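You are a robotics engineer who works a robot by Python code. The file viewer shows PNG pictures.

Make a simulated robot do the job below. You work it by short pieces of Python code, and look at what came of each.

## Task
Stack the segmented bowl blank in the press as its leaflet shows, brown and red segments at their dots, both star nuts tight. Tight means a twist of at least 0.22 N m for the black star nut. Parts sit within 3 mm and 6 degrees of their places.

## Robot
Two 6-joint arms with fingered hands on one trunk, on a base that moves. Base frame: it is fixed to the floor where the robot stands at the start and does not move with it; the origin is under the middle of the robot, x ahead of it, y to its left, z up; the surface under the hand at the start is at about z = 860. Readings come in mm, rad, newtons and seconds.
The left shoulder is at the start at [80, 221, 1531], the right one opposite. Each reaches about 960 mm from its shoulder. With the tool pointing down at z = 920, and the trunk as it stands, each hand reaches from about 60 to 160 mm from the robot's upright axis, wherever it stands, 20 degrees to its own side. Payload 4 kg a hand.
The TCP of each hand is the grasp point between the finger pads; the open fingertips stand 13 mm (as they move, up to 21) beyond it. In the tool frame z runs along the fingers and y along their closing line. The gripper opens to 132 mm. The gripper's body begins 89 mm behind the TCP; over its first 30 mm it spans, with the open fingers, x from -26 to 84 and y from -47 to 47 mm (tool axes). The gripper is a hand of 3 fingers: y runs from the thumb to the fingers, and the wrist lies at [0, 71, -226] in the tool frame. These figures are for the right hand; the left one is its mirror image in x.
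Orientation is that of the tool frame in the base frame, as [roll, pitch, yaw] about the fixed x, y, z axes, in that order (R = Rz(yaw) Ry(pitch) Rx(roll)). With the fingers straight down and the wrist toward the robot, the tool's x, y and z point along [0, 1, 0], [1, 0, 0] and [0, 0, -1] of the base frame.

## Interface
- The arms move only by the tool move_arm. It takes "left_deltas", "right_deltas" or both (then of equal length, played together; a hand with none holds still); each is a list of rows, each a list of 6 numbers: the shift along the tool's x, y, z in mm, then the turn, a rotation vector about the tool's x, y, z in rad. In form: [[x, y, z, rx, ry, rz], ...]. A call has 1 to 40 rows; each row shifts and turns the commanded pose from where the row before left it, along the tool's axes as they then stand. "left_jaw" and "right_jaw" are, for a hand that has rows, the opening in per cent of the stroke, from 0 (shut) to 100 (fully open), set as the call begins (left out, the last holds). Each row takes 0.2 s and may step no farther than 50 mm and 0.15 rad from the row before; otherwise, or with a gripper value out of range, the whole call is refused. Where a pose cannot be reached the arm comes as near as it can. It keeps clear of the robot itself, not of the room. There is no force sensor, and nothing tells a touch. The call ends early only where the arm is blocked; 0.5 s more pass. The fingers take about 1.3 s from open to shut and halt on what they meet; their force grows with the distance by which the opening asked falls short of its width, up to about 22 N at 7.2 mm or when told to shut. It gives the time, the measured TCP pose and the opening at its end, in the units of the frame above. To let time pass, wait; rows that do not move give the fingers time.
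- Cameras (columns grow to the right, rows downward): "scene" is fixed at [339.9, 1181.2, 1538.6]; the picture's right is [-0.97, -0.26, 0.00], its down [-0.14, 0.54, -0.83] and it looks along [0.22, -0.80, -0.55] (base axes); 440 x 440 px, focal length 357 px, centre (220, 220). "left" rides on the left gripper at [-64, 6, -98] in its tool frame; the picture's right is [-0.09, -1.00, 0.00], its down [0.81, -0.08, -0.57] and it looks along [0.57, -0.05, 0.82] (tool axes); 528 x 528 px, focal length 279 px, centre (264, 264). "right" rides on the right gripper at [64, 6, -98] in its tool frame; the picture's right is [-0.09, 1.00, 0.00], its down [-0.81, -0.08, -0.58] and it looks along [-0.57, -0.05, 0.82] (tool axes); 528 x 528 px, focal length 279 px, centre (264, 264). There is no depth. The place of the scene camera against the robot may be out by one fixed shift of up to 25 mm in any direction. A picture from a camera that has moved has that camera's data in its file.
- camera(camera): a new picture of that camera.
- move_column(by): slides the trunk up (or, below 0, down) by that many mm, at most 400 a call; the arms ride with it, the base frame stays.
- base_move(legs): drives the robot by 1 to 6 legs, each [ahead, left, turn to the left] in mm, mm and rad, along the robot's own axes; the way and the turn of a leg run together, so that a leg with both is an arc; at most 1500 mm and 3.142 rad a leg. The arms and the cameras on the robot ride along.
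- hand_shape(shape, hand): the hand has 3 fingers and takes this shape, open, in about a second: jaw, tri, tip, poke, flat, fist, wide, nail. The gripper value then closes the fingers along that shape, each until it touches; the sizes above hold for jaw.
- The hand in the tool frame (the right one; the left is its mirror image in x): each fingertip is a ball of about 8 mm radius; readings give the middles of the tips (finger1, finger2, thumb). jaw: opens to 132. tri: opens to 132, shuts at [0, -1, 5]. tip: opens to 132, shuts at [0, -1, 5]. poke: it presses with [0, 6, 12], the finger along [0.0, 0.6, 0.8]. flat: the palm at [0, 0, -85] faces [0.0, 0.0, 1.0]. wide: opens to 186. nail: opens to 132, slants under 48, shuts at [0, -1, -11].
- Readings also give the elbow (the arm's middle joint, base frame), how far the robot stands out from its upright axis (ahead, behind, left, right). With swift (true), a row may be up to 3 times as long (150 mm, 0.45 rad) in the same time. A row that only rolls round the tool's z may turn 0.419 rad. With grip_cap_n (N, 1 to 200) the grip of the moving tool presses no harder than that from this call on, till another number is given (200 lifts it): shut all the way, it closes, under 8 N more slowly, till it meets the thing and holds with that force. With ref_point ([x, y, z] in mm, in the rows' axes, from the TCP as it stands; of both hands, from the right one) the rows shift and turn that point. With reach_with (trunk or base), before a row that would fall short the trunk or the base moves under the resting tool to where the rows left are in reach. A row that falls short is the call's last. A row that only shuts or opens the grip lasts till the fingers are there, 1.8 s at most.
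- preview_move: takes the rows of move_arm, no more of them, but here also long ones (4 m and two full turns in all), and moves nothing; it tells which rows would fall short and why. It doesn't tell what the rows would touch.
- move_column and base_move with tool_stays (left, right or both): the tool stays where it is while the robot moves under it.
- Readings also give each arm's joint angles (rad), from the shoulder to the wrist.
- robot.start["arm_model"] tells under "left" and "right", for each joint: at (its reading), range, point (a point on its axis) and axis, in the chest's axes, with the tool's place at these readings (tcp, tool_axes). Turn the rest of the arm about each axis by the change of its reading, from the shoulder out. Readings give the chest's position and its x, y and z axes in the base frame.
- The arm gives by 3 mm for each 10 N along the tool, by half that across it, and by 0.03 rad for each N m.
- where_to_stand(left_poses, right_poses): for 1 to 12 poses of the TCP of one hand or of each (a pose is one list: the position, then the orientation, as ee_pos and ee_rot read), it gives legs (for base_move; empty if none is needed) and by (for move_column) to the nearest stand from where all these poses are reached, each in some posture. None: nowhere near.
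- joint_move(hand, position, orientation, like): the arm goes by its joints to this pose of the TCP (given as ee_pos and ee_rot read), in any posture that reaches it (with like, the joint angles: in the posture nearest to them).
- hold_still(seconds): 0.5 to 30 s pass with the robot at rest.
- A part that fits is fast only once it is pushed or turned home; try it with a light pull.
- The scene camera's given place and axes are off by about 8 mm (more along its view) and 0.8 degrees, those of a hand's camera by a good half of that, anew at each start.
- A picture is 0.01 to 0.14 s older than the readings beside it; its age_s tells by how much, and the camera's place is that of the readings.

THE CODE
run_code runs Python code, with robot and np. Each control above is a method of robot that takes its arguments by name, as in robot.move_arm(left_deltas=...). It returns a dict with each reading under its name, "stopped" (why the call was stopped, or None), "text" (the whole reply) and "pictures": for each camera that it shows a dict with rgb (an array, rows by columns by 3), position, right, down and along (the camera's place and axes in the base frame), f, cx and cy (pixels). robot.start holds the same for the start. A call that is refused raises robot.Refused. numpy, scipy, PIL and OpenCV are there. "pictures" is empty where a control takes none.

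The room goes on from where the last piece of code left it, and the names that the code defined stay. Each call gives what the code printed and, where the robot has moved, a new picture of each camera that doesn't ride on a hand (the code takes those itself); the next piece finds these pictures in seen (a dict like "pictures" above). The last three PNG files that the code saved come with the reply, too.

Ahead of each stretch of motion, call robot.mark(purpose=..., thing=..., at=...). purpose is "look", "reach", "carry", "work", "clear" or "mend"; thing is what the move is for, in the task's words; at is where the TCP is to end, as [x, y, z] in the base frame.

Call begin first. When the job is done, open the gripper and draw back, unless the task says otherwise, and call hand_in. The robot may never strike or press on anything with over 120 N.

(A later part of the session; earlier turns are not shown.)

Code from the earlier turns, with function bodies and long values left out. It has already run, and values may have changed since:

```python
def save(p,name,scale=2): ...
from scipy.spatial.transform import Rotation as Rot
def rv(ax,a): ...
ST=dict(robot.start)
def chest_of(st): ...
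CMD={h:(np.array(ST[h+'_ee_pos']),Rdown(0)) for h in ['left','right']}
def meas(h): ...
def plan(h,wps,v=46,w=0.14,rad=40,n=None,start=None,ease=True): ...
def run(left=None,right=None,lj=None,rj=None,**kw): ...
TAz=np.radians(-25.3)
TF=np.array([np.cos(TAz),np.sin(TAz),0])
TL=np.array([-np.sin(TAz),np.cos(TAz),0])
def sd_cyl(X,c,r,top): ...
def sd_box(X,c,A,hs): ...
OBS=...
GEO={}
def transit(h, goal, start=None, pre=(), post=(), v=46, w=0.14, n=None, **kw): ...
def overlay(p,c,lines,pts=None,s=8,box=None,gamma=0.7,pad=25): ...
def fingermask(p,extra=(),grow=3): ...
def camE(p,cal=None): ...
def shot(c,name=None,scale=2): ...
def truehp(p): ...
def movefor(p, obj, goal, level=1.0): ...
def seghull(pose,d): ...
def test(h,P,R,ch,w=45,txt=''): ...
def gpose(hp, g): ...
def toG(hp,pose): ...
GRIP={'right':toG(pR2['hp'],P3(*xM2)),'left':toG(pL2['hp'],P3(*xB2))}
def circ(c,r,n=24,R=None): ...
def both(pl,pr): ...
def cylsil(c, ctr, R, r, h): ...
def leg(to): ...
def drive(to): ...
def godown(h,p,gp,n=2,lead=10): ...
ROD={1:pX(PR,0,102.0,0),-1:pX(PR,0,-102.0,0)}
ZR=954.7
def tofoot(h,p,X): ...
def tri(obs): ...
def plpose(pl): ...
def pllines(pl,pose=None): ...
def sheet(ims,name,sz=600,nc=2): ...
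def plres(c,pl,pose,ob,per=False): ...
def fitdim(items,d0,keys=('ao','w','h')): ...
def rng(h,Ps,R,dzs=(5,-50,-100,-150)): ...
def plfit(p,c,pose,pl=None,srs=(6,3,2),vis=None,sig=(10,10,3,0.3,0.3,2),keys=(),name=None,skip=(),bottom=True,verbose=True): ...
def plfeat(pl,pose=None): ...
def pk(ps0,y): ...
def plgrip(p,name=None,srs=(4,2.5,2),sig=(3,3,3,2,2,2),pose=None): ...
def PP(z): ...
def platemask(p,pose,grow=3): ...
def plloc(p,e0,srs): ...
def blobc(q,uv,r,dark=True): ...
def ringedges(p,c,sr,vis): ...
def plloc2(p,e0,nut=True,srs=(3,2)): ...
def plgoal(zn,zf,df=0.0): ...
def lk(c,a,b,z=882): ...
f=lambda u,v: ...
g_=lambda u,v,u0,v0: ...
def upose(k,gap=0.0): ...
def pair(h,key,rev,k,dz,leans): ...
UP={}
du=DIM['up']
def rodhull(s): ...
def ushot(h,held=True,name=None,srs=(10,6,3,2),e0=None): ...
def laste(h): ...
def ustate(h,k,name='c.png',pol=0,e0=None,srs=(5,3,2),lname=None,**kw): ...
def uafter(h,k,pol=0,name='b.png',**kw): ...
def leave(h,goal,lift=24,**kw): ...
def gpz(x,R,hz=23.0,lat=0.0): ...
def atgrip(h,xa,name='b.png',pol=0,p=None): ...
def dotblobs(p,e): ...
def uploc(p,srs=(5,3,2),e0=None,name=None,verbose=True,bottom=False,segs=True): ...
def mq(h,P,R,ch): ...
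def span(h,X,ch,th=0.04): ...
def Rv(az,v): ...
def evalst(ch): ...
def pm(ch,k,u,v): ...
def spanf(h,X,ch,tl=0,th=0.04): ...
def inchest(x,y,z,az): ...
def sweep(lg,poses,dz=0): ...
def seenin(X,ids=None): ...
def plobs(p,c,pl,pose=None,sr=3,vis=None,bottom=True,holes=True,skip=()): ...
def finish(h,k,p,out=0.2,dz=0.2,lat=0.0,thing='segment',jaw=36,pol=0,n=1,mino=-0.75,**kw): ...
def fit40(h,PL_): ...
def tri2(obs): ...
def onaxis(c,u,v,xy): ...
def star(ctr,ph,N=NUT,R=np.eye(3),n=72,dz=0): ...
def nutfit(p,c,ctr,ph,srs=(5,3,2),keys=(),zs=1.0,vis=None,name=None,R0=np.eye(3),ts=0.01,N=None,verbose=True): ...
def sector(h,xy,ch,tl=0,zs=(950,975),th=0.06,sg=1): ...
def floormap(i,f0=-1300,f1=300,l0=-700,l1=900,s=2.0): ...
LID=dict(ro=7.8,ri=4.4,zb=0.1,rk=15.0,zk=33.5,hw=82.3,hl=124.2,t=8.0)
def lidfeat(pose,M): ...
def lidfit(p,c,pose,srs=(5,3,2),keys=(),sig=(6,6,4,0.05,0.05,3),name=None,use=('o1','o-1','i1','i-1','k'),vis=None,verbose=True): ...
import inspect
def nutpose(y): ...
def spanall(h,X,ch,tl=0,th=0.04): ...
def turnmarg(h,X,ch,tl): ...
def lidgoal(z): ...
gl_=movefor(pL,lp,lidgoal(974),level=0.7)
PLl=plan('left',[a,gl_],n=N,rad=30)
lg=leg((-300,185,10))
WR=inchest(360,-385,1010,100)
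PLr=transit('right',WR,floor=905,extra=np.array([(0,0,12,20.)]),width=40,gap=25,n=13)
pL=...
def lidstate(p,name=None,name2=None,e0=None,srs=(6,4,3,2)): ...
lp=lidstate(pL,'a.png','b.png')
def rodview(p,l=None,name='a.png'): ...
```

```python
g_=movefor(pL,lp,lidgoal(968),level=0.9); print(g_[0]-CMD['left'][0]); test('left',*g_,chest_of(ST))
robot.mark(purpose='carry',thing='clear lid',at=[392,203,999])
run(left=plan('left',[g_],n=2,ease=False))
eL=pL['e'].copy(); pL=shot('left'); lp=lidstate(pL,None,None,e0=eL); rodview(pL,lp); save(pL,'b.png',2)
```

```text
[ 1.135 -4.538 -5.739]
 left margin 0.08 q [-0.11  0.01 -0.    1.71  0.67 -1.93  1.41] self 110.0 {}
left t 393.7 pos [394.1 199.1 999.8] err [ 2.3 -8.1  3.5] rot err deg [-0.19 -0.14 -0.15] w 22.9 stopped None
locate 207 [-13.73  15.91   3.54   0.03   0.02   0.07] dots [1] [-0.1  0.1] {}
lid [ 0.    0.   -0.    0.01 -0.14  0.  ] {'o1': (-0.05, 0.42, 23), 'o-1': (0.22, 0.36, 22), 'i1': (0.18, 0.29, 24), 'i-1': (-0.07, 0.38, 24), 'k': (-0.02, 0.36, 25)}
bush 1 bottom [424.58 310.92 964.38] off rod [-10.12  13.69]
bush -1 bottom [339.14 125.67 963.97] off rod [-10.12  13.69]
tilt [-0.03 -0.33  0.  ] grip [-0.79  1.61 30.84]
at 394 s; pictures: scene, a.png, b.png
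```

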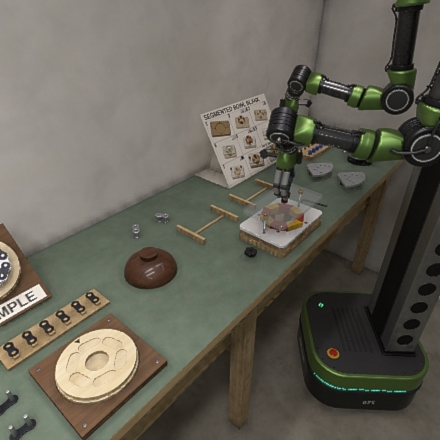

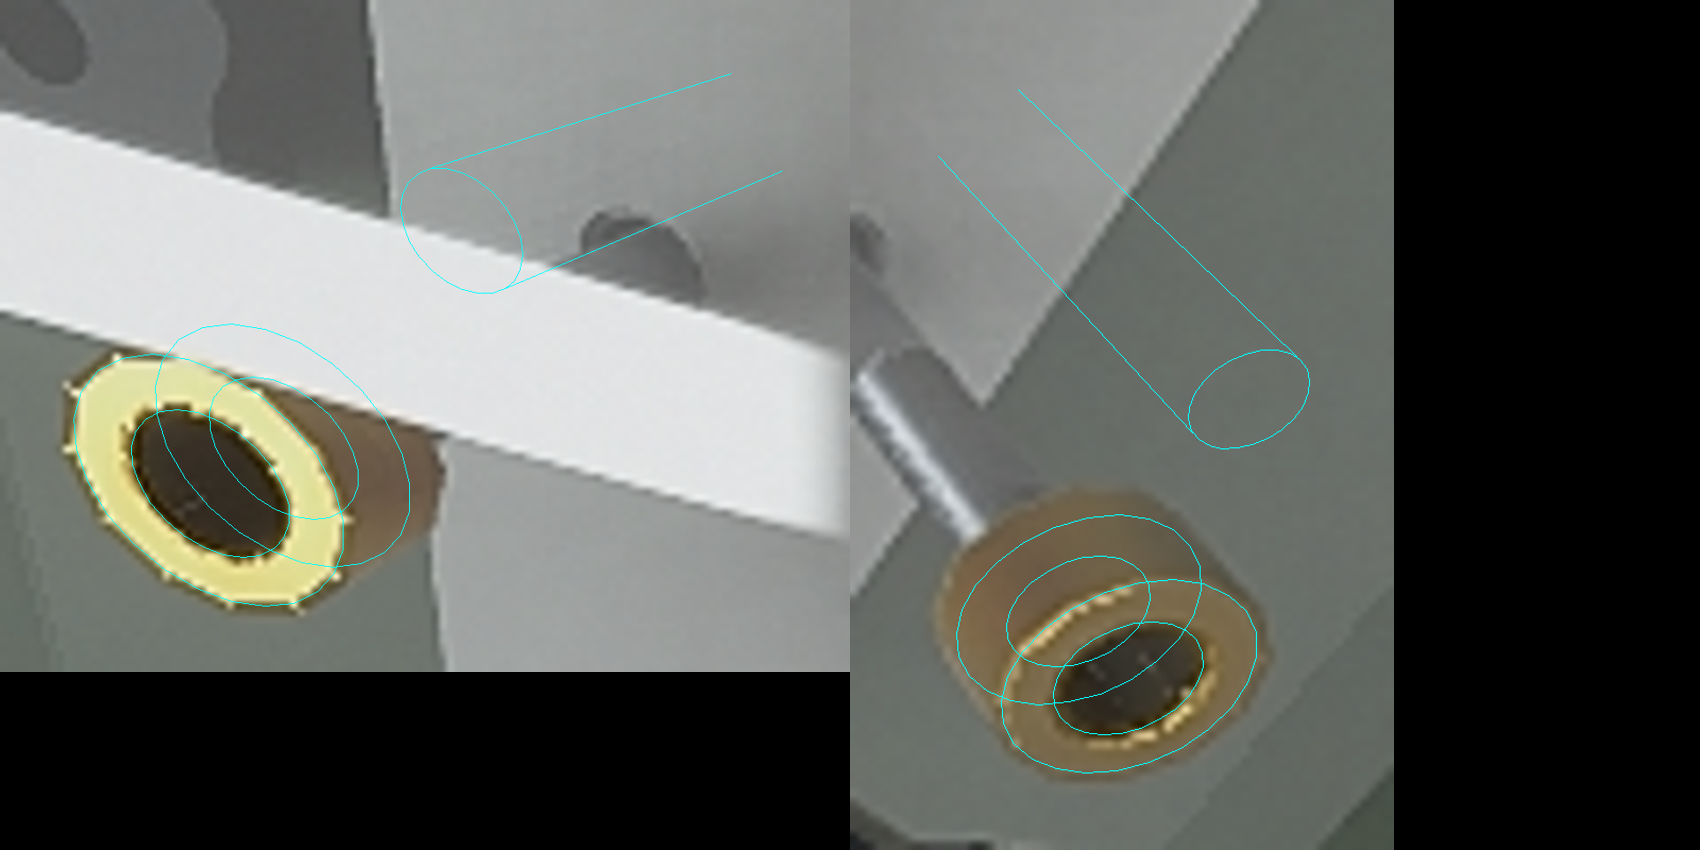

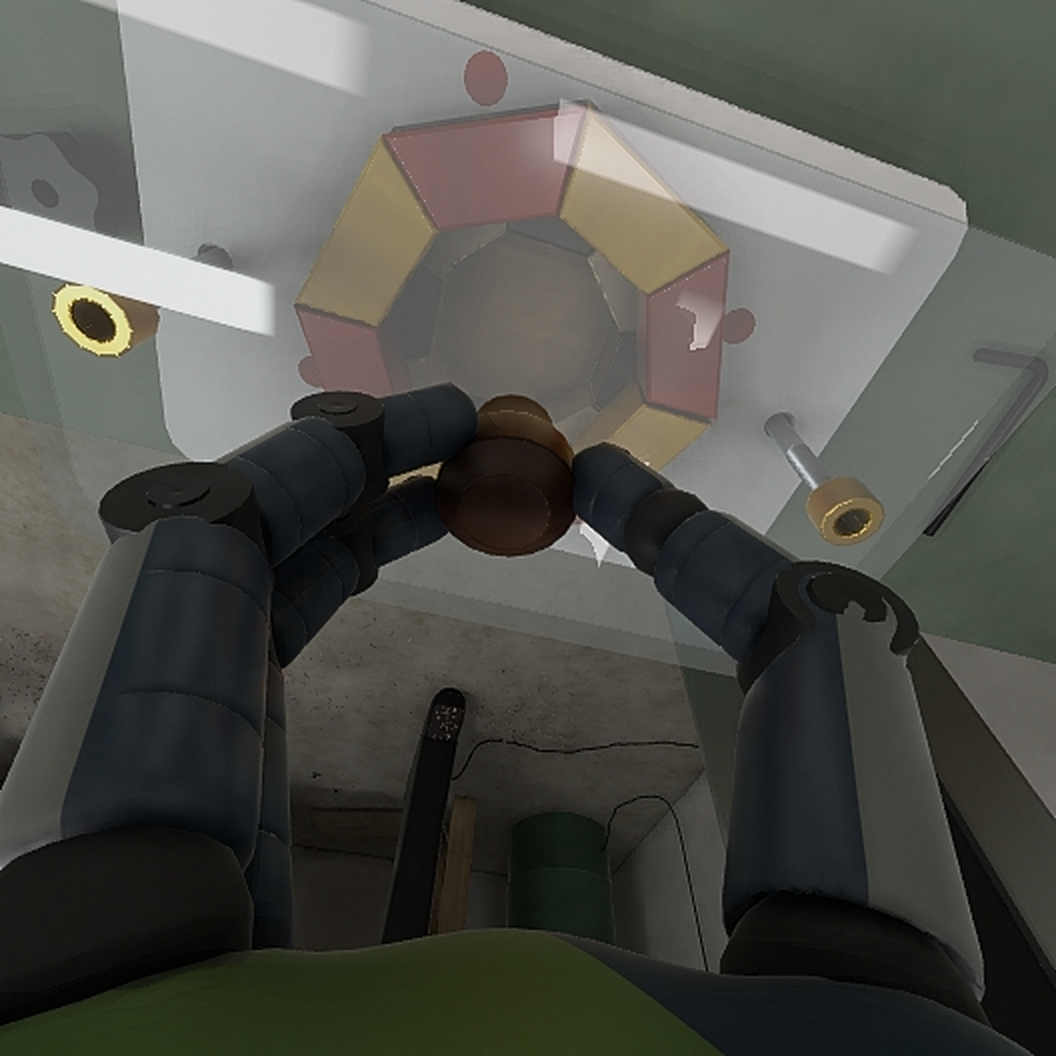

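```python
def uloc2(p,srs=(6,4,3,2),e0=None,name=None):
    global dotblobs
    keep=dotblobs; dotblobs=lambda p,e:[]
    try: uploc(p,srs,e0,name)
    finally: dotblobs=keep
def lidstate(p,name=None,name2=None,e0=None,srs=(6,4,3,2)):
    hp0=p['hp']; l0=gpose(hp0,GRIP['left'])
    ex=[seghull(P,du) for P in UP.values()]+[rodhull(1),rodhull(-1)]
    for s_ in (1,-1): ex.append(np.vstack([circ(l0[0]+l0[1]@[0,102*s_,z],9.5,12) for z in (0,-11)]))
    ex.append(np.vstack([circ(l0[0]+l0[1]@[0,0,z],r,12) for z,r in ((0,11),(32,17),(40,12))]))
    p['mask']=fingermask(p,ex); uloc2(p,srs,e0,name)
    hp=truehp(p); l=lidfit(p,camE(p),gpose(hp,GRIP['left']),sig=(6,6,4,3,3,3),name=name2); GRIP['left']=toG(hp,l)
    for s_ in (1,-1):
        b=l[0]+l[1]@[0,102*s_,-10]; print('bush',s_,'bottom',b.round(2),'off rod',(b-ROD[s_])[:2].round(2))
    print('tilt',np.degrees(Rot.from_matrix(l[1]@lidgoal(0)[1].T).as_rotvec()).round(2),'grip',GRIP['left'][0].round(2))
    return l
lp=lidstate(pL,'b.png',None,e0=eL); rodview(pL,lp)
```

```text
locate 207 [-3.96  2.22 -0.67 -0.   -0.12  0.07] dots [] [] {'t0': (0.06, 62), 't1': (0.0, 40), 't2': (0.2, 7), 't3': (-0.03, 34), 'd0': (0.04, 24), 'd3': (-0.0, 16)}
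lid [-0. -0. -0.  0. -0.  0.] {'o1': (-0.05, 0.42, 23), 'o-1': (0.22, 0.36, 22), 'i1': (0.19, 0.29, 24), 'i-1': (-0.07, 0.38, 24), 'k': (-0.02, 0.36, 25)}
bush 1 bottom [434.45 297.19 958.21] off rod [-0.25 -0.03]
bush -1 bottom [349.02 111.94 957.72] off rod [-0.24 -0.03]
tilt [-0.06 -0.47  0.  ] grip [-0.79  1.61 30.84]
at 394 s; pictures: b.png, a.png
```

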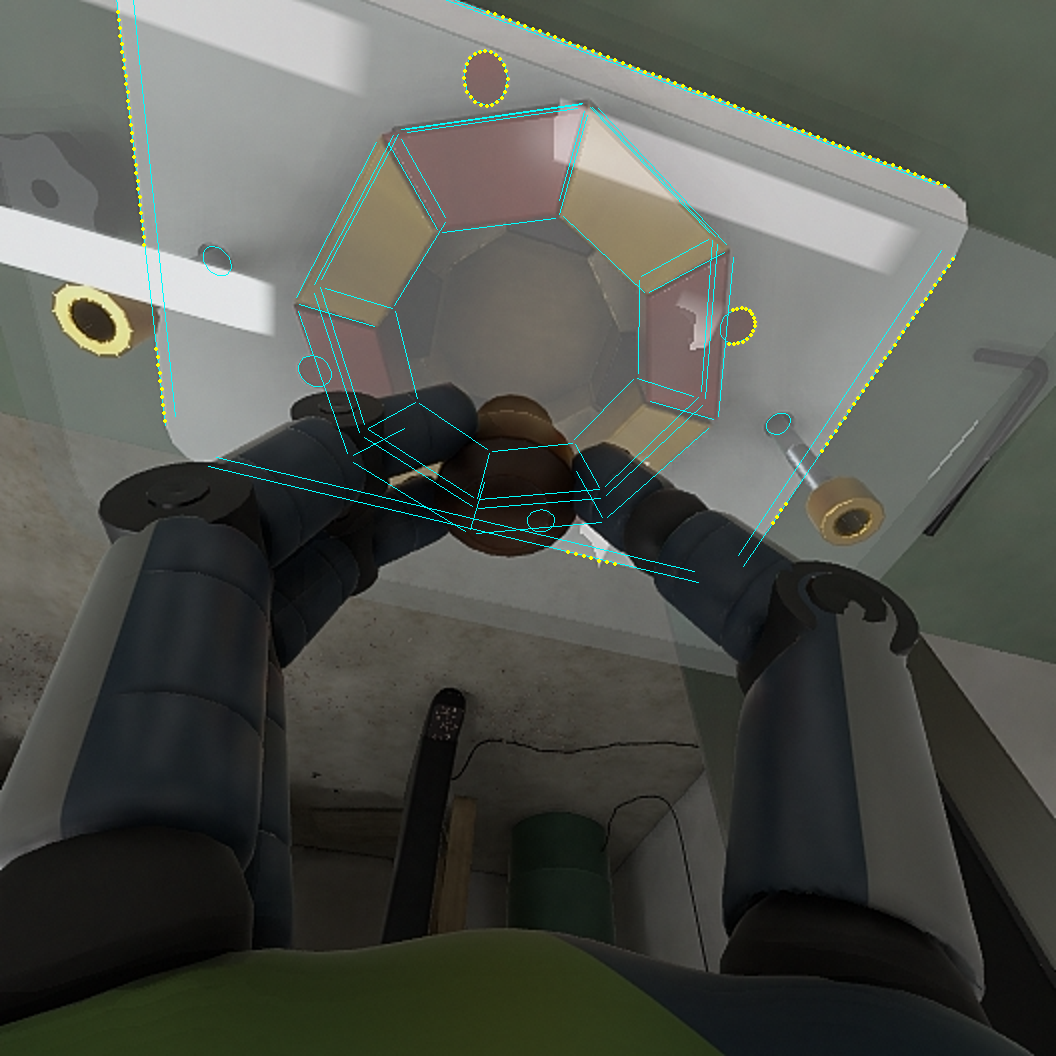

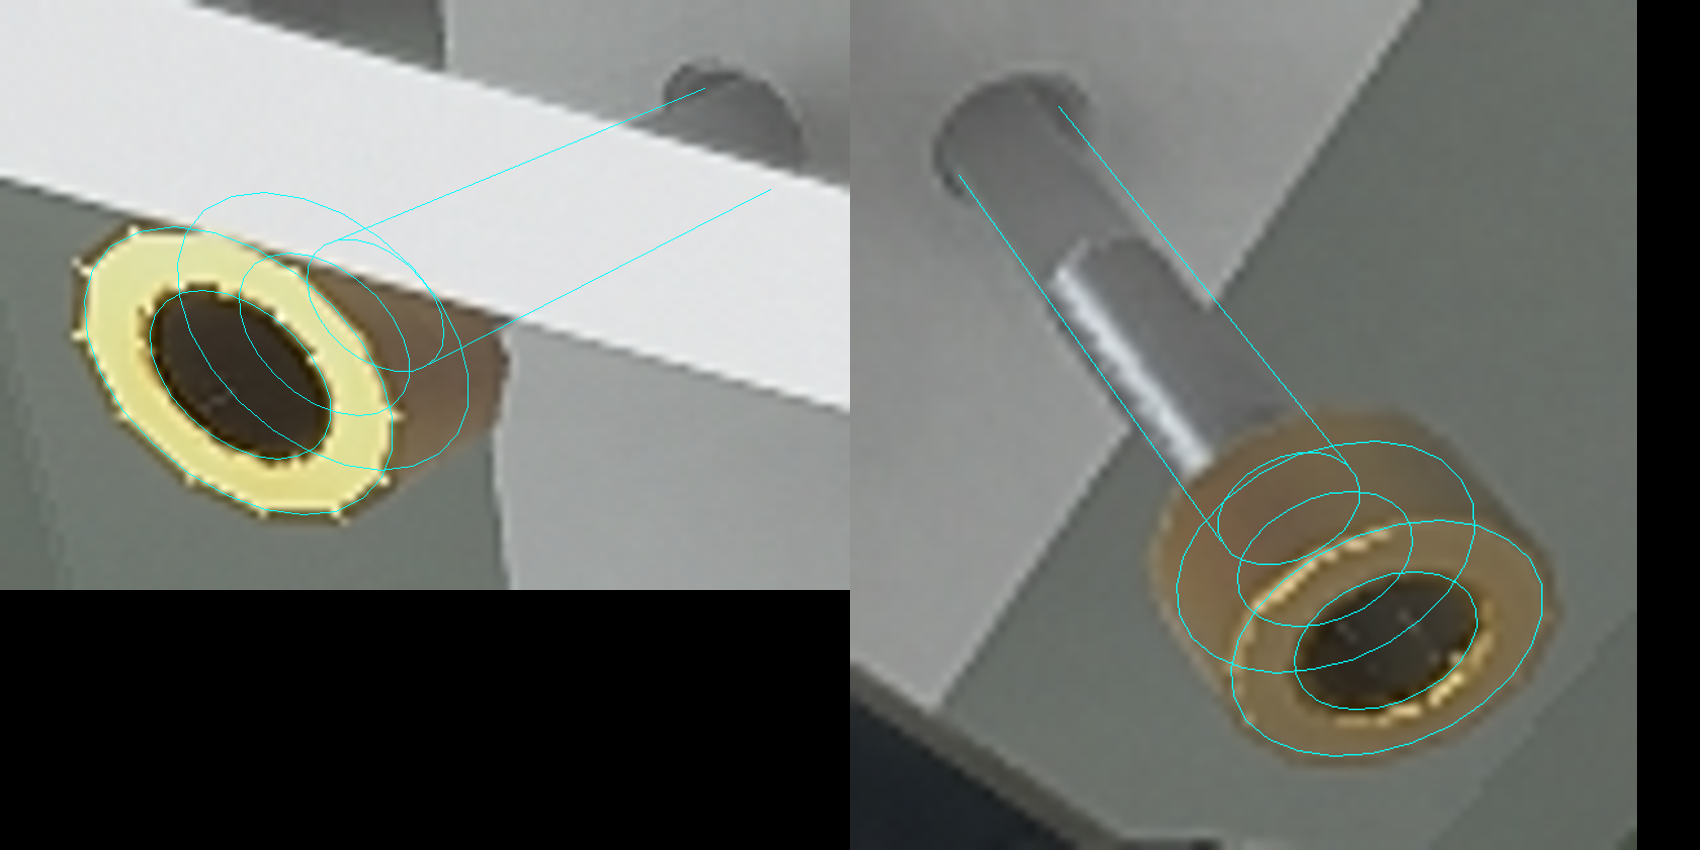

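```python
g_=movefor(pL,lp,lidgoal(958),level=0.0); print(g_[0]-CMD['left'][0])
robot.mark(purpose='carry',thing='clear lid',at=[392,203,989])
run(left=plan('left',[g_],n=3,ease=False))
eL=pL['e'].copy(); pL=shot('left'); lp=lidstate(pL,None,None,e0=eL); rodview(pL,lp); save(pL,'b.png',2)
```

```text
[ 0.326  0.021 -9.966]
left t 394.6 pos [393.7 199.4 988.5] err [ 1.6 -7.8  2.2] rot err deg [-0.19 -0.14 -0.15] w 22.9 stopped None
locate 208 [-3.33  0.75 -0.06 -0.03 -0.06  0.02] dots [] [] {'t0': (0.05, 65), 't1': (-0.05, 40), 't2': (0.14, 11), 't3': (-0.03, 34), 'd0': (0.03, 24)}
lid [-0.09 -0.03 -0.07 -0.01  0.33 -0.06] {'o1': (-0.08, 0.37, 19), 'o-1': (0.25, 0.36, 23), 'i1': (0.33, 0.31, 24), 'i-1': (-0.07, 0.24, 24), 'k': (0.06, 0.39, 25)}
bush 1 bottom [434.98 296.99 947.78] off rod [ 0.28 -0.23]
bush -1 bottom [349.34 111.84 947.21] off rod [ 0.08 -0.14]
tilt [ 0.08 -0.22 -0.06] grip [-0.54  1.62 30.92]
at 395 s; pictures: scene, a.png, b.png
```

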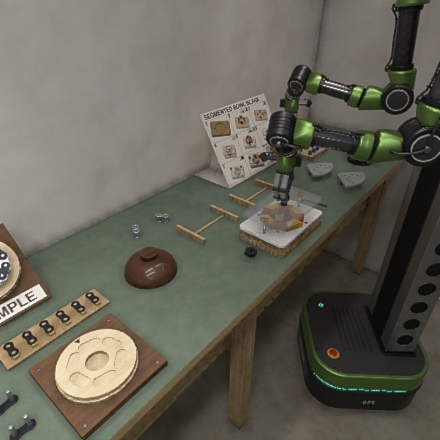

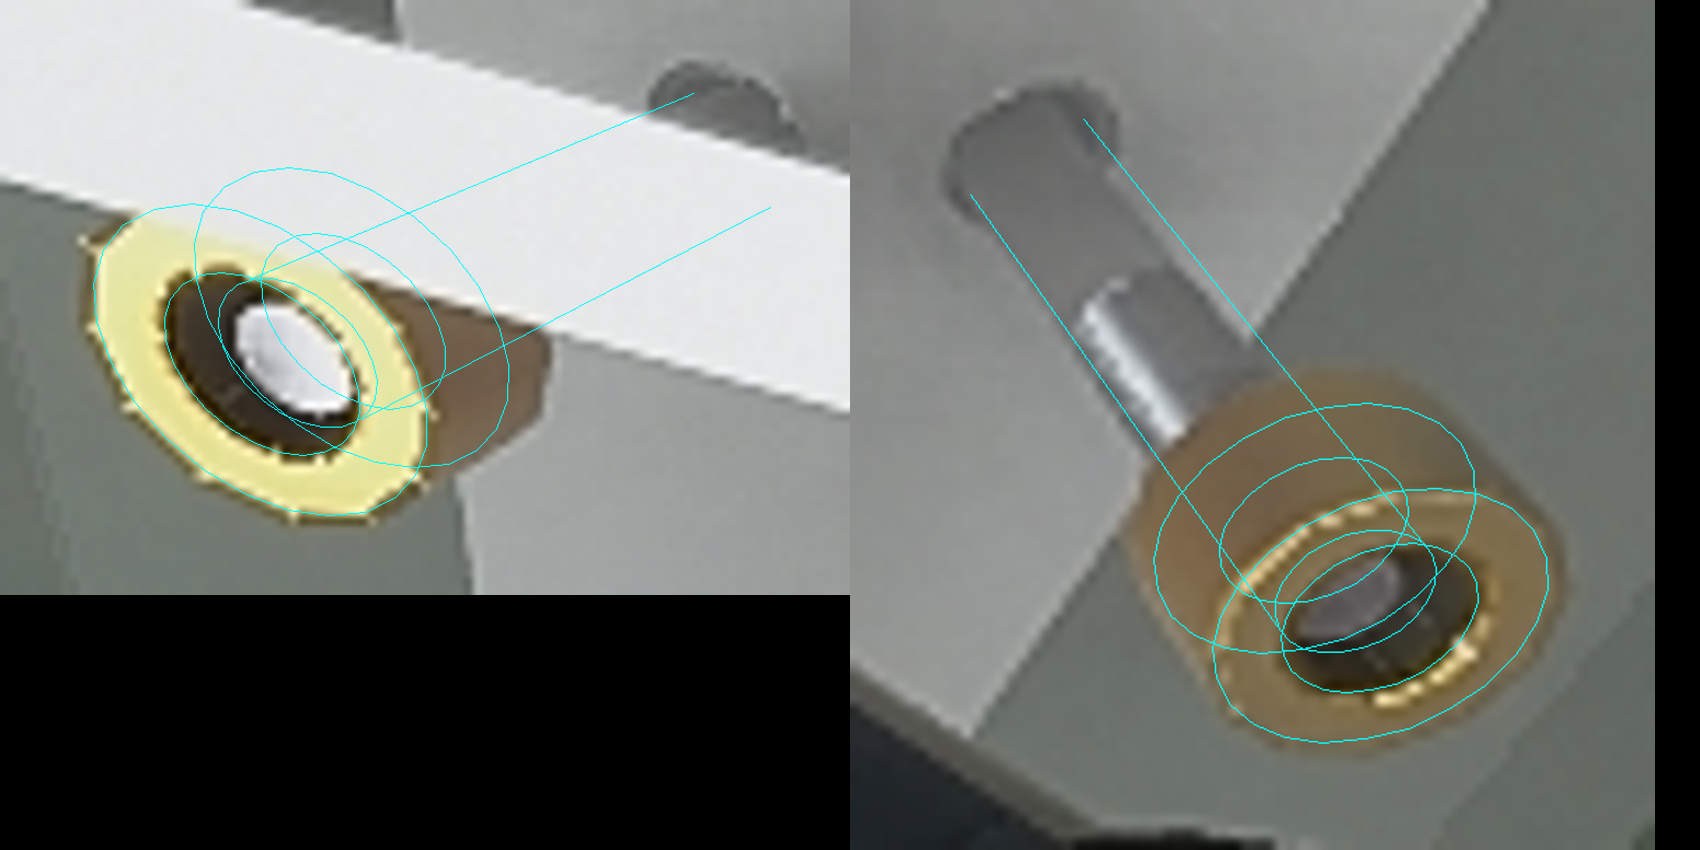

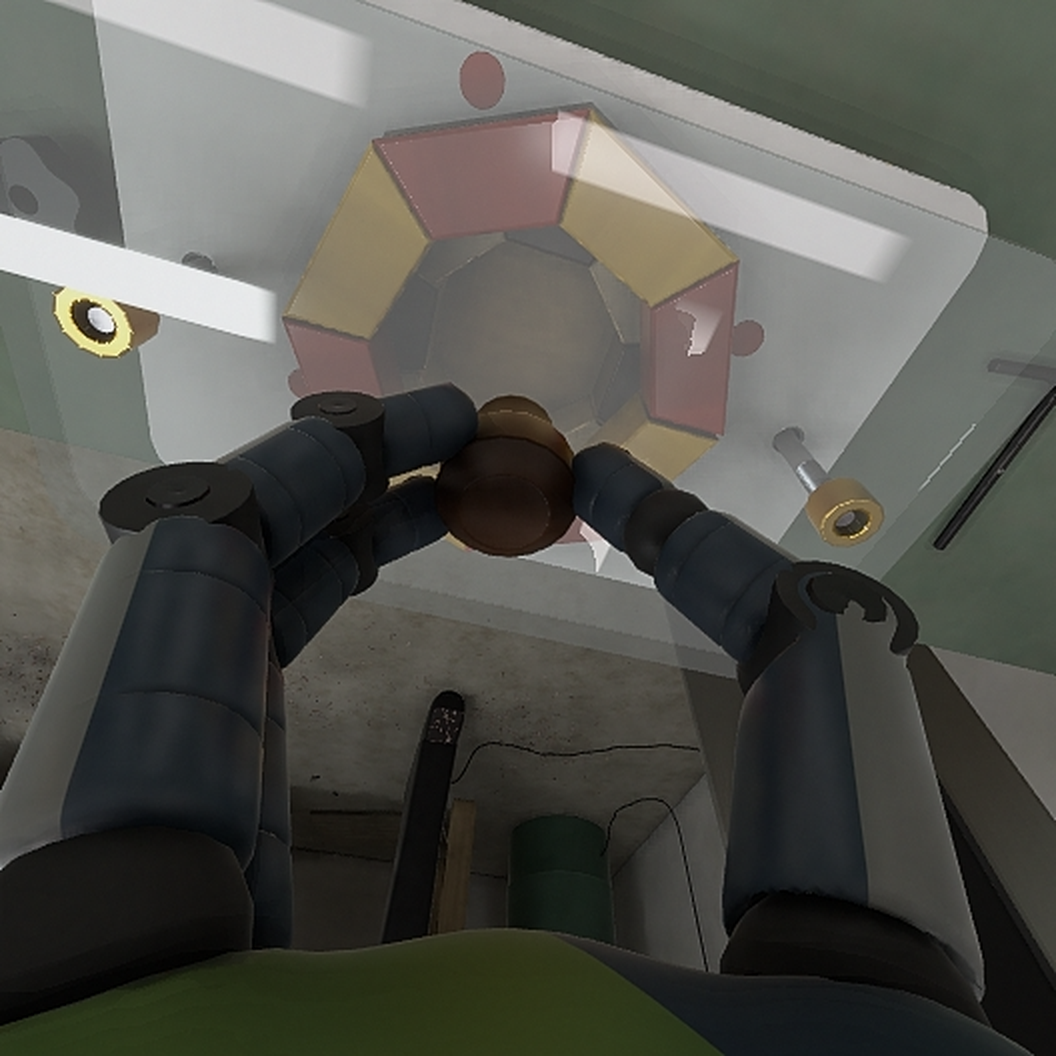

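```python
g_=movefor(pL,lp,lidgoal(934.3),level=0.0); print(g_[0]-CMD['left'][0])
robot.mark(purpose='carry',thing='clear lid',at=[392,203,965])
c0=CMD['left']; PL_=[(c0[0]+(g_[0]-c0[0])*f,g_[1]) for f in (0.22,0.47,0.70,0.88,1.0)]
run(left=PL_)
eL=pL['e'].copy(); pL=shot('left'); lp=lidstate(pL,None,None,e0=eL); rodview(pL,lp); save(pL,'b.png',2); print(lp)
```

```text
[ -0.143   0.198 -23.197]
left t 395.8 pos [394.7 199.7 966.3] err [ 2.7 -7.7  3.2] rot err deg [-0.19 -0.14 -0.21] w 23.0 stopped None
locate 209 [-3.25  2.51 -1.34  0.01 -0.18  0.04] dots [] [] {'t0': (0.03, 67), 't1': (-0.02, 40), 't2': (0.14, 14), 't3': (-0.05, 32), 'd0': (0.12, 24), 'd3': (-0.06, 16)}
lid [-0.18 -0.04  0.05 -0.05 -0.45  0.03] {'o1': (-0.12, 0.32, 17), 'o-1': (0.19, 0.42, 19), 'i1': (0.32, 0.38, 18), 'i-1': (0.46, 0.49, 19), 'k': (0.01, 0.57, 26)}
bush 1 bottom [434.6  296.97 925.56] off rod [-0.09 -0.25]
bush -1 bottom [349.04 111.78 925.23] off rod [-0.21 -0.2 ]
tilt [-0.18 -0.61 -0.04] grip [-0.57  1.55 30.87]
(array([391.717, 204.406, 935.396]), array([[ 0.908,  0.419, -0.011],
       [-0.419,  0.908,  0.003],
       [ 0.011,  0.002,  1.   ]]))
at 396 s; pictures: scene, a.png, b.png
```

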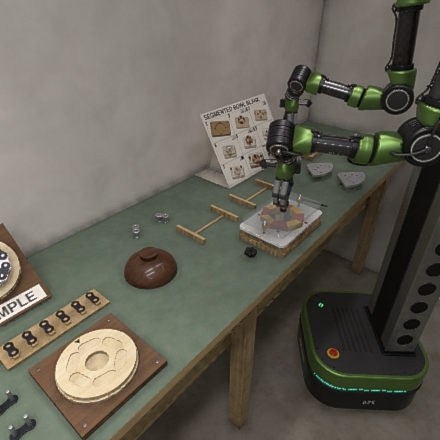

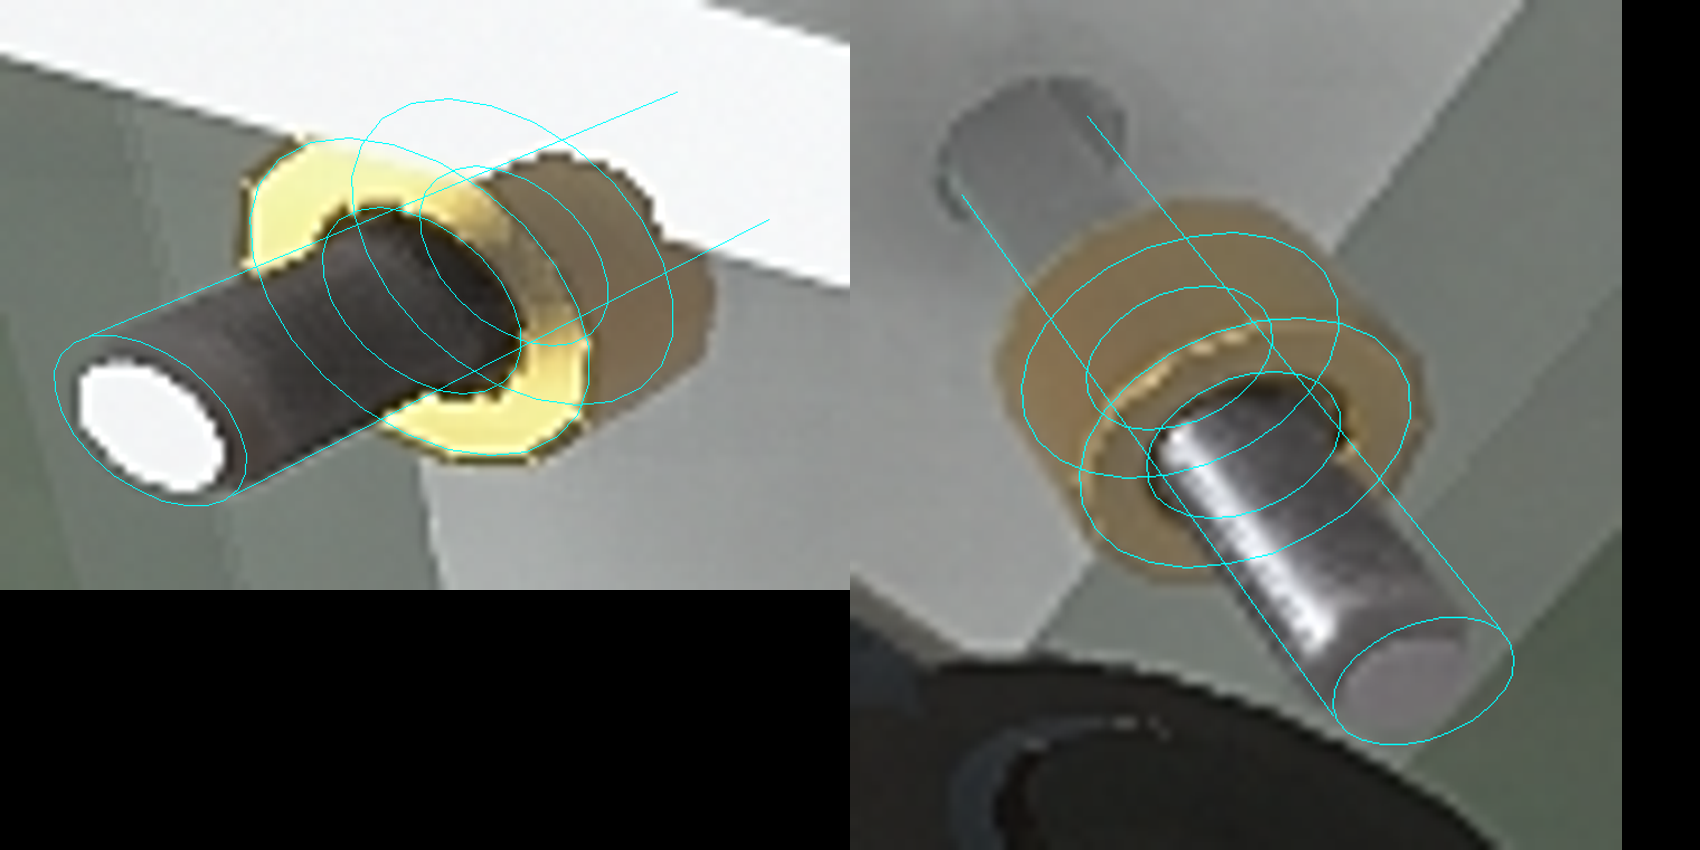

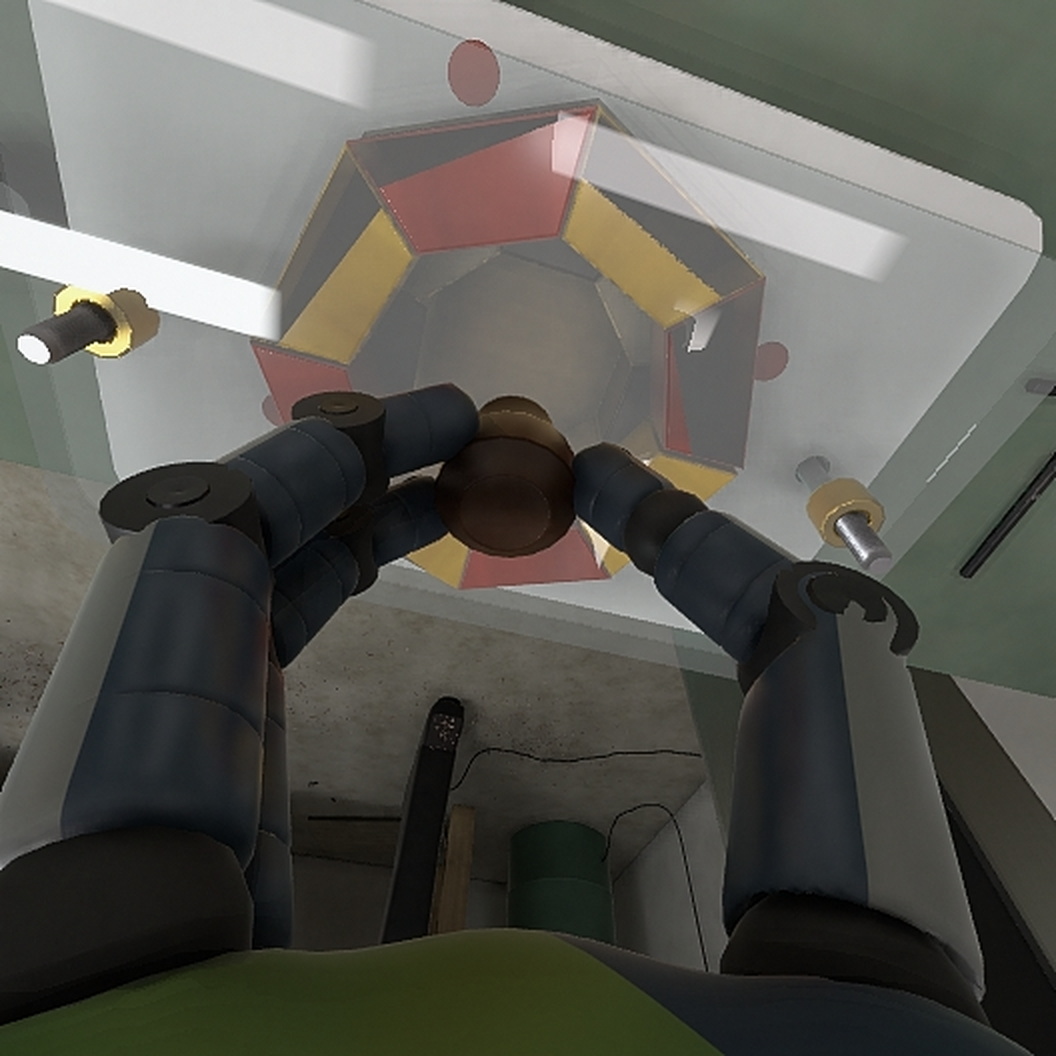

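```python
c0=CMD['left']
robot.mark(purpose='carry',thing='clear lid',at=[393,202,964])
run(left=[(c0[0]+[0,0,-2.0],c0[1])])
p1=shot('left'); l1=lidstate(p1,None,None,e0=pL['e']); print(l1[0])
robot.mark(purpose='clear',thing='clear lid',at=[393,202,1003])
c0=CMD['left']
PL_=[c0,c0]+[(c0[0]+[0,0,z],c0[1]) for z in (8,24,38)]
run(left=PL_,lj=52/1.86)
pL=shot('left','a.png'); print(ST['left_fingertips'])
```

```text
left t 396.2 pos [394.7 199.6 965.9] err [ 2.7 -7.8  4.8] rot err deg [-0.2  -0.43 -0.22] w 22.9 stopped None
locate 210 [-3.24  2.49 -1.33  0.01 -0.18  0.04] dots [] [] {'t0': (0.05, 67), 't1': (-0.03, 40), 't2': (0.14, 14), 't3': (-0.04, 32), 'd0': (0.12, 24), 'd3': (-0.05, 16)}
lid [-0.02  0.07  0.32 -0.01  0.09 -0.03] {'o1': (-0.2, 0.32, 17), 'o-1': (0.17, 0.29, 16), 'i1': (0.4, 0.35, 18), 'i-1': (0.37, 0.66, 20), 'k': (-0.0, 0.47, 26)}
bush 1 bottom [434.61 296.95 925.58] off rod [-0.09 -0.28]
bush -1 bottom [349.04 111.76 925.15] off rod [-0.22 -0.22]
tilt [-0.13 -0.57 -0.04] grip [-0.5   1.64 30.55]
[391.725 204.379 935.365]
left t 398.5 pos [392.7 199.4 999.9] err [ 0.7 -8.   0.8] rot err deg [-0.2  -0.43 -0.22] w 52.2 stopped None
[[-12.1, 33.6, 5.3], [11.6, 33.3, 5.3], [0.1, -35.2, 3.9]]
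at 399 s; pictures: scene, a.png
```

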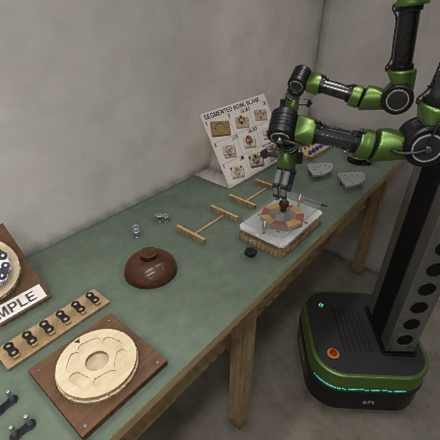

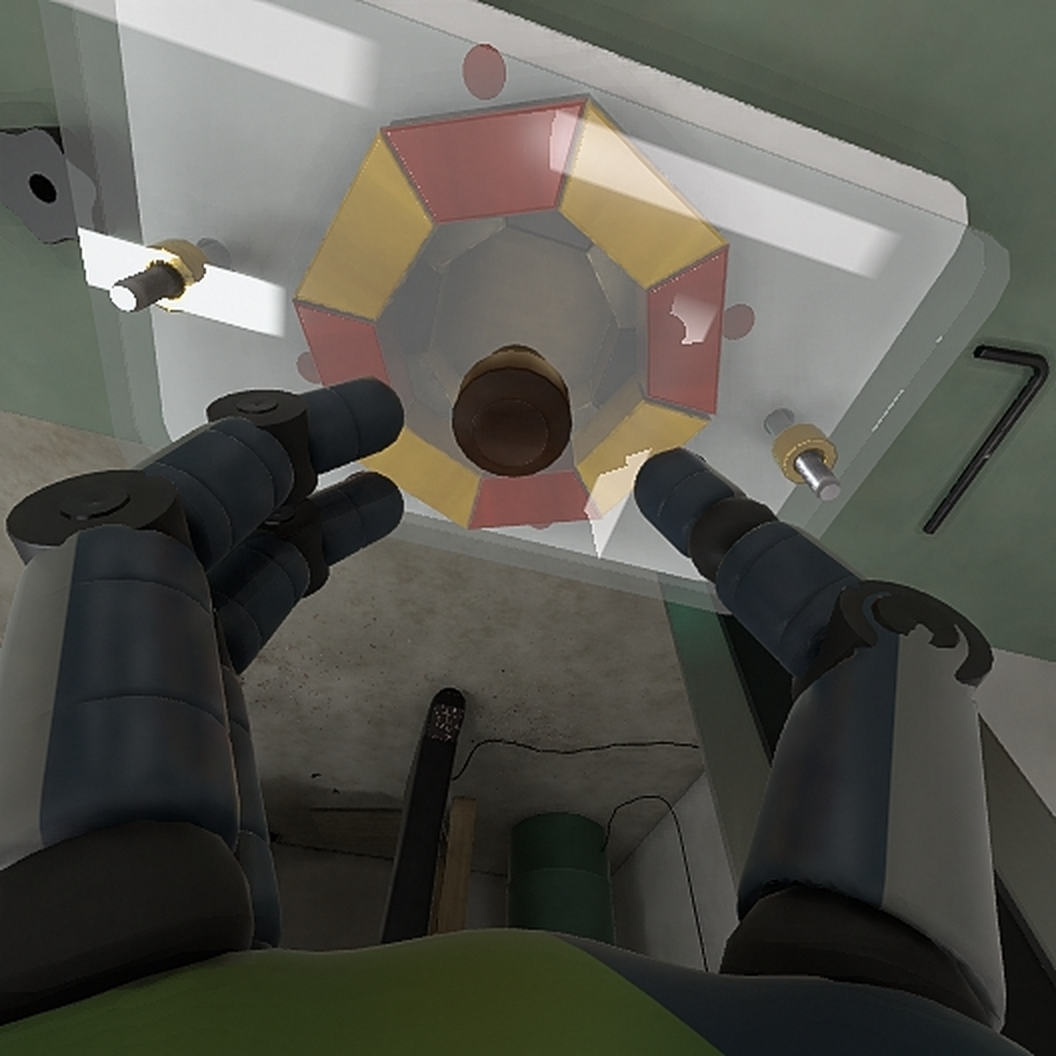

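```python
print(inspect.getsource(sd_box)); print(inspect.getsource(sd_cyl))
LIDW=l1
def lidhulls(l):
    ex=[seghull(P,du) for P in UP.values()]+[rodhull(1),rodhull(-1)]
    for s_ in (1,-1): ex.append(np.vstack([circ(l[0]+l[1]@[0,102*s_,z],9.5,12) for z in (0,-11)]))
    ex.append(np.vstack([circ(l[0]+l[1]@[0,0,z],r,12) for z,r in ((0,11),(32,17),(40,12))])); return ex
pL['mask']=fingermask(pL,lidhulls(LIDW)); uloc2(pL,e0=eL,name='a.png')
l2=lidfit(pL,camE(pL),LIDW,sig=(3,3,3,1,1,1),use=('o1','o-1','k'),name='b.png'); print(l2)
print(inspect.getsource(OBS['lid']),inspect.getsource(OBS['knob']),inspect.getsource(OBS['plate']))
```

```text
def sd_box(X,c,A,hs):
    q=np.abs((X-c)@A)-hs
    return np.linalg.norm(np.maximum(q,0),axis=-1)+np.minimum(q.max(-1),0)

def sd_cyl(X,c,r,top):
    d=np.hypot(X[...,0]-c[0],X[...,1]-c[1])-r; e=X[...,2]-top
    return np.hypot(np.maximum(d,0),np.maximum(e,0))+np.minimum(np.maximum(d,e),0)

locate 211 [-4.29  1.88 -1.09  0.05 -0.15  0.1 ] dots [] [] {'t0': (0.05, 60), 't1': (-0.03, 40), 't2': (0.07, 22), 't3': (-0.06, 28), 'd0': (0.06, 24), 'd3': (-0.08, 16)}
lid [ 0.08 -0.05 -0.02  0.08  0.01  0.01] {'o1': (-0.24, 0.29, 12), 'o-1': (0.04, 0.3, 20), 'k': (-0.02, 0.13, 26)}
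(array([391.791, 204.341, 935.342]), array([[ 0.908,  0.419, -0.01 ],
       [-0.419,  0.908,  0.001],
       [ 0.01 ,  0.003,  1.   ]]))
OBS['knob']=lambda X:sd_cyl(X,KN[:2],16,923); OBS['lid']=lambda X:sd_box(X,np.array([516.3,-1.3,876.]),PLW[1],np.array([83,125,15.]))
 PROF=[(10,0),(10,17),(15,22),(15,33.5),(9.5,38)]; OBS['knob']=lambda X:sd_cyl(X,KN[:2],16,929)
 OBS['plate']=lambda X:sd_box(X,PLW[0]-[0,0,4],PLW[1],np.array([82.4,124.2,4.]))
at 399 s; pictures: a.png, b.png
```

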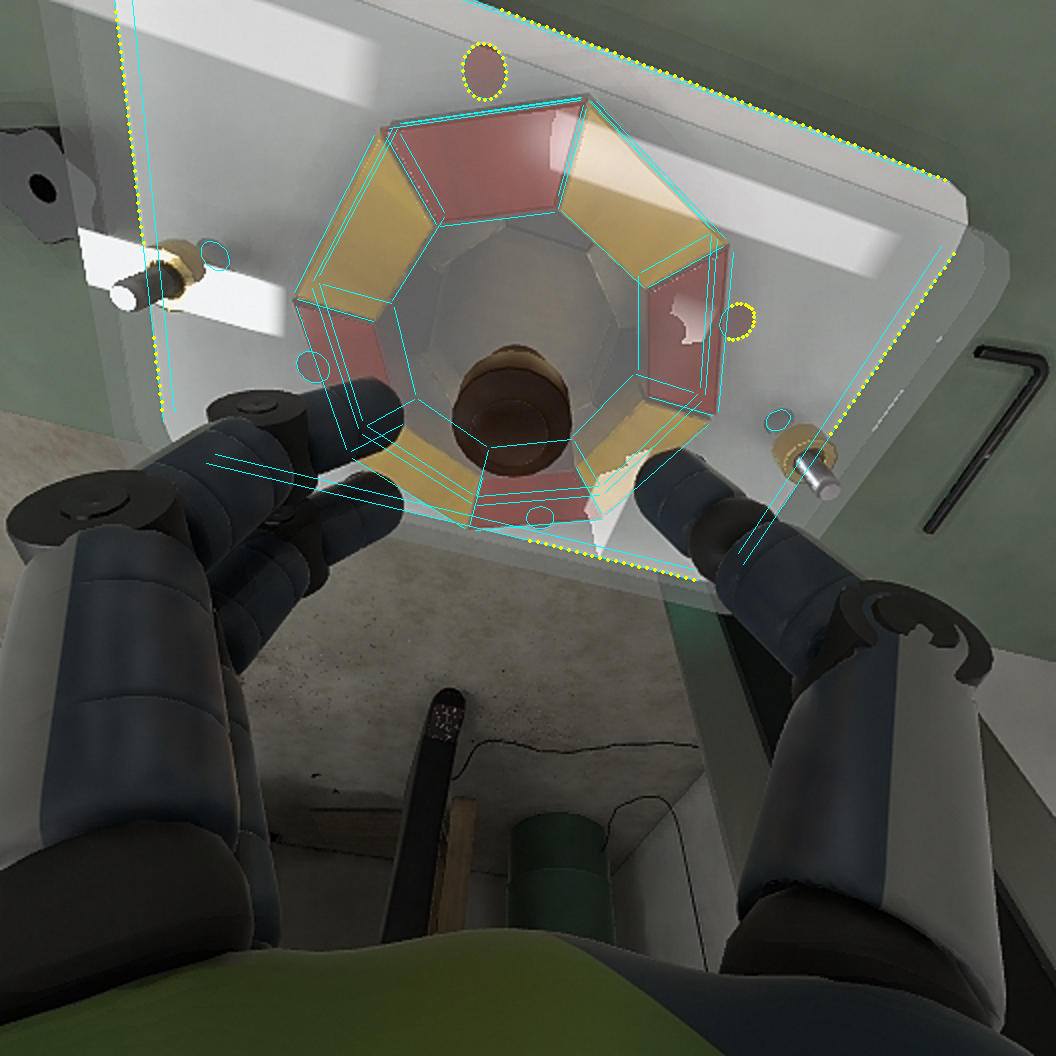

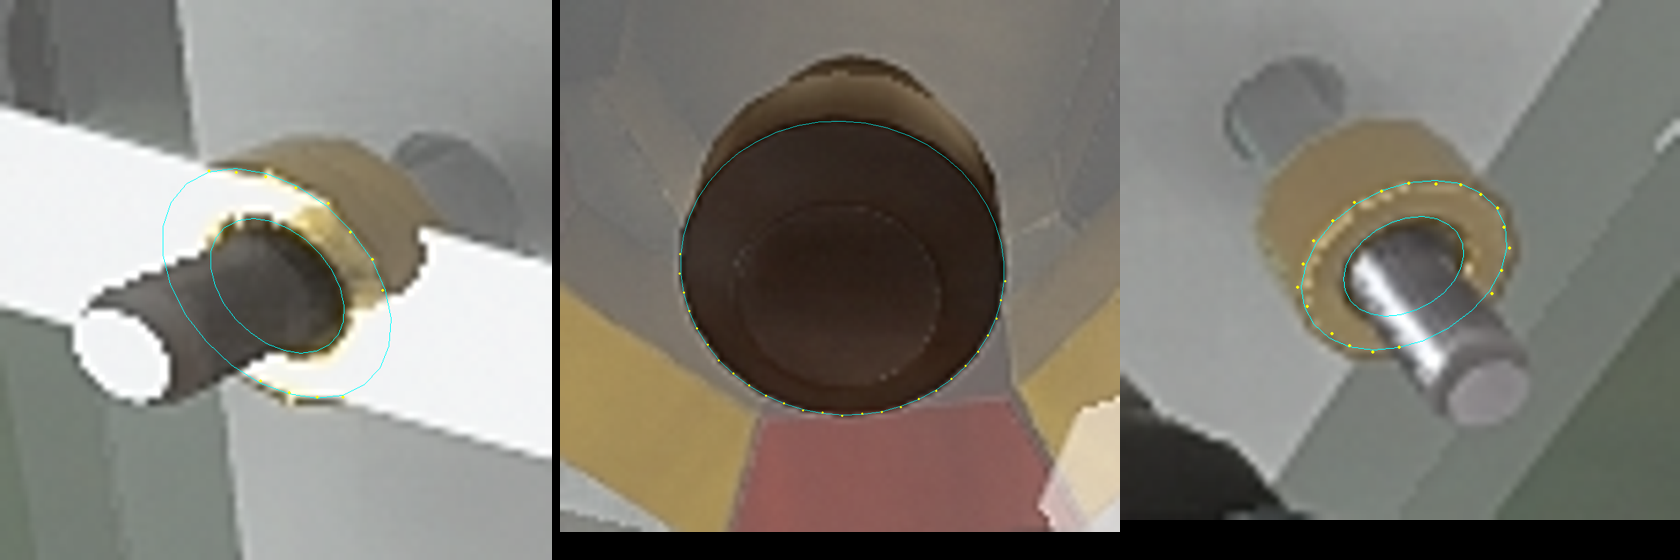

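```python
LIDW=(np.array([391.8,204.4,935.3]),lidgoal(0)[1])
OBS['lid']=lambda X:sd_box(X,LIDW[0]-[0,0,5.5],LIDW[1],np.array([83,125,5.5])); OBS['knob']=lambda X:sd_cyl(X,LIDW[0][:2],16,975.5)
def chestat(f,l,hd):
    a=TAz+np.radians(hd); x0,y0,a0=ST['robot x, y, heading']; M=rv([0,0,1],a-a0); c_=chest_of(ST); X=f*TF+l*TL
    return np.r_[X[:2],0]+M@(c_[0]-[x0,y0,0]),M@c_[1]
for to in ((-311,183,10),(-316,182,10),(-250,60,20),(-325,270,5)):
    chD=chestat(*to); print(to,[round(float(np.linalg.norm((chD[0]+chD[1]@GEO[h]['S']-ROD[s])[:2]))) for h,s in (('left',1),('right',-1))])
    for h,s in (('left',1),('right',-1)):
        for tl in (0,-5): print('  ',h,tl,[spanall(h,np.r_[ROD[s][:2],z],chD,tl) for z in (955,975)])
lg=leg((-311,183,10)); sweep(lg,{'right':meas('right'),'left':meas('left')})
```

```text
(-311, 183, 10) [536, 538]
   left 0 [[(126, 168, 294), (126, 24, 150)], [(147, 168, 315), (147, 3, 150)]]
   left -5 [[(342, 168, 150)], [(153, 168, 321), (153, 357, 150)]]
   right 0 [[(123, 177, 54), (126, 318, 192)], [(144, 177, 33), (144, 339, 195)]]
   right -5 [[(342, 177, 195)], [(162, 177, 15), (159, 354, 195)]]
(-316, 182, 10) [541, 543]
   left 0 [[(120, 168, 288), (120, 30, 150)], [(138, 168, 306), (138, 12, 150)]]
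   left -5 [[(342, 168, 150)], [(342, 168, 150)]]
   right 0 [[(120, 177, 57), (120, 312, 192)], [(135, 177, 42), (135, 330, 195)]]
   right -5 [[(159, 177, 18), (159, 354, 195)], [(342, 177, 195)]]
(-250, 60, 20) [539, 524]
   left 0 [[(123, 180, 303), (123, 42, 165)], [(144, 180, 324), (144, 21, 165)]]
   left -5 [[(342, 180, 162)], [(165, 180, 345), (162, 0, 162)]]
   right 0 [[(144, 192, 48), (147, 354, 207)], [(138, 192, 54), (138, 348, 210)]]
   right -5 [[(342, 192, 210)], [(138, 192, 54), (138, 348, 210)]]
(-325, 270, 5) [531, 533]
   left 0 [[(135, 159, 294), (132, 9, 141)], [(342, 159, 141)]]
   left -5 [[(342, 159, 141)], [(144, 159, 303), (144, 357, 141)]]
   right 0 [[(132, 168, 36), (132, 315, 183)], [(159, 168, 9), (156, 342, 186)]]
   right -5 [[(342, 168, 186)], [(147, 168, 21), (147, 333, 186)]]
leg [-214.  303.] -0.498 to [-203.  298.] min gaps [302. 127.]
right end [  39. -175. 1018.] table 110.0 -141.0 {'leaf': 63, 'leafback': 77, 'glue': 64, 'chuck': 41, 'floor': 106}
left end [ 237.  292. 1000.] table 89.0 366.0 {'rod1': 66, 'rod2': 59, 'knob': 14, 'press': 105, 'ring': 63, 'plate': 82, 'lid': 52, 'floor': 87}
at 399 s; pictures: none, as the robot has not moved
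```

```python
robot.mark(purpose='reach',thing='black star nut',at=[236,292,1000])
drive((-313,182,10))
ch=chest_of(ST); print(ch,[round(float(np.linalg.norm((ch[0]+ch[1]@GEO[h]['S']-ROD[s])[:2]))) for h,s in (('left',1),('right',-1))])
pL=shot('left','a.png'); pR=shot('right','b.png')
```

```text
leg [-216.  303.] -0.498 to [-205.  298.] min gaps [302. 127.]
base [-197.5, 304.3, -0.244] table -308.6 190.7 11.3 None
left t 401.4 pos [ 237.6  315.7 1001.1] err [-8.1 -0.3  2. ] rot err deg [-0.34 -0.25 -0.04] w 52.2 stopped None
right t 401.4 pos [  52.8 -156.8 1018.6] err [-5.3  6.9  8.6] rot err deg [ 0.09 -0.01 -0.33] w 27.6 stopped None
(array([-199.7,  306.5, 1585.3]), array([[ 0.969,  0.245,  0.001],
       [-0.245,  0.969,  0.   ],
       [-0.001, -0.001,  1.   ]])) [548, 531]
at 401 s; pictures: scene, a.png, b.png
```

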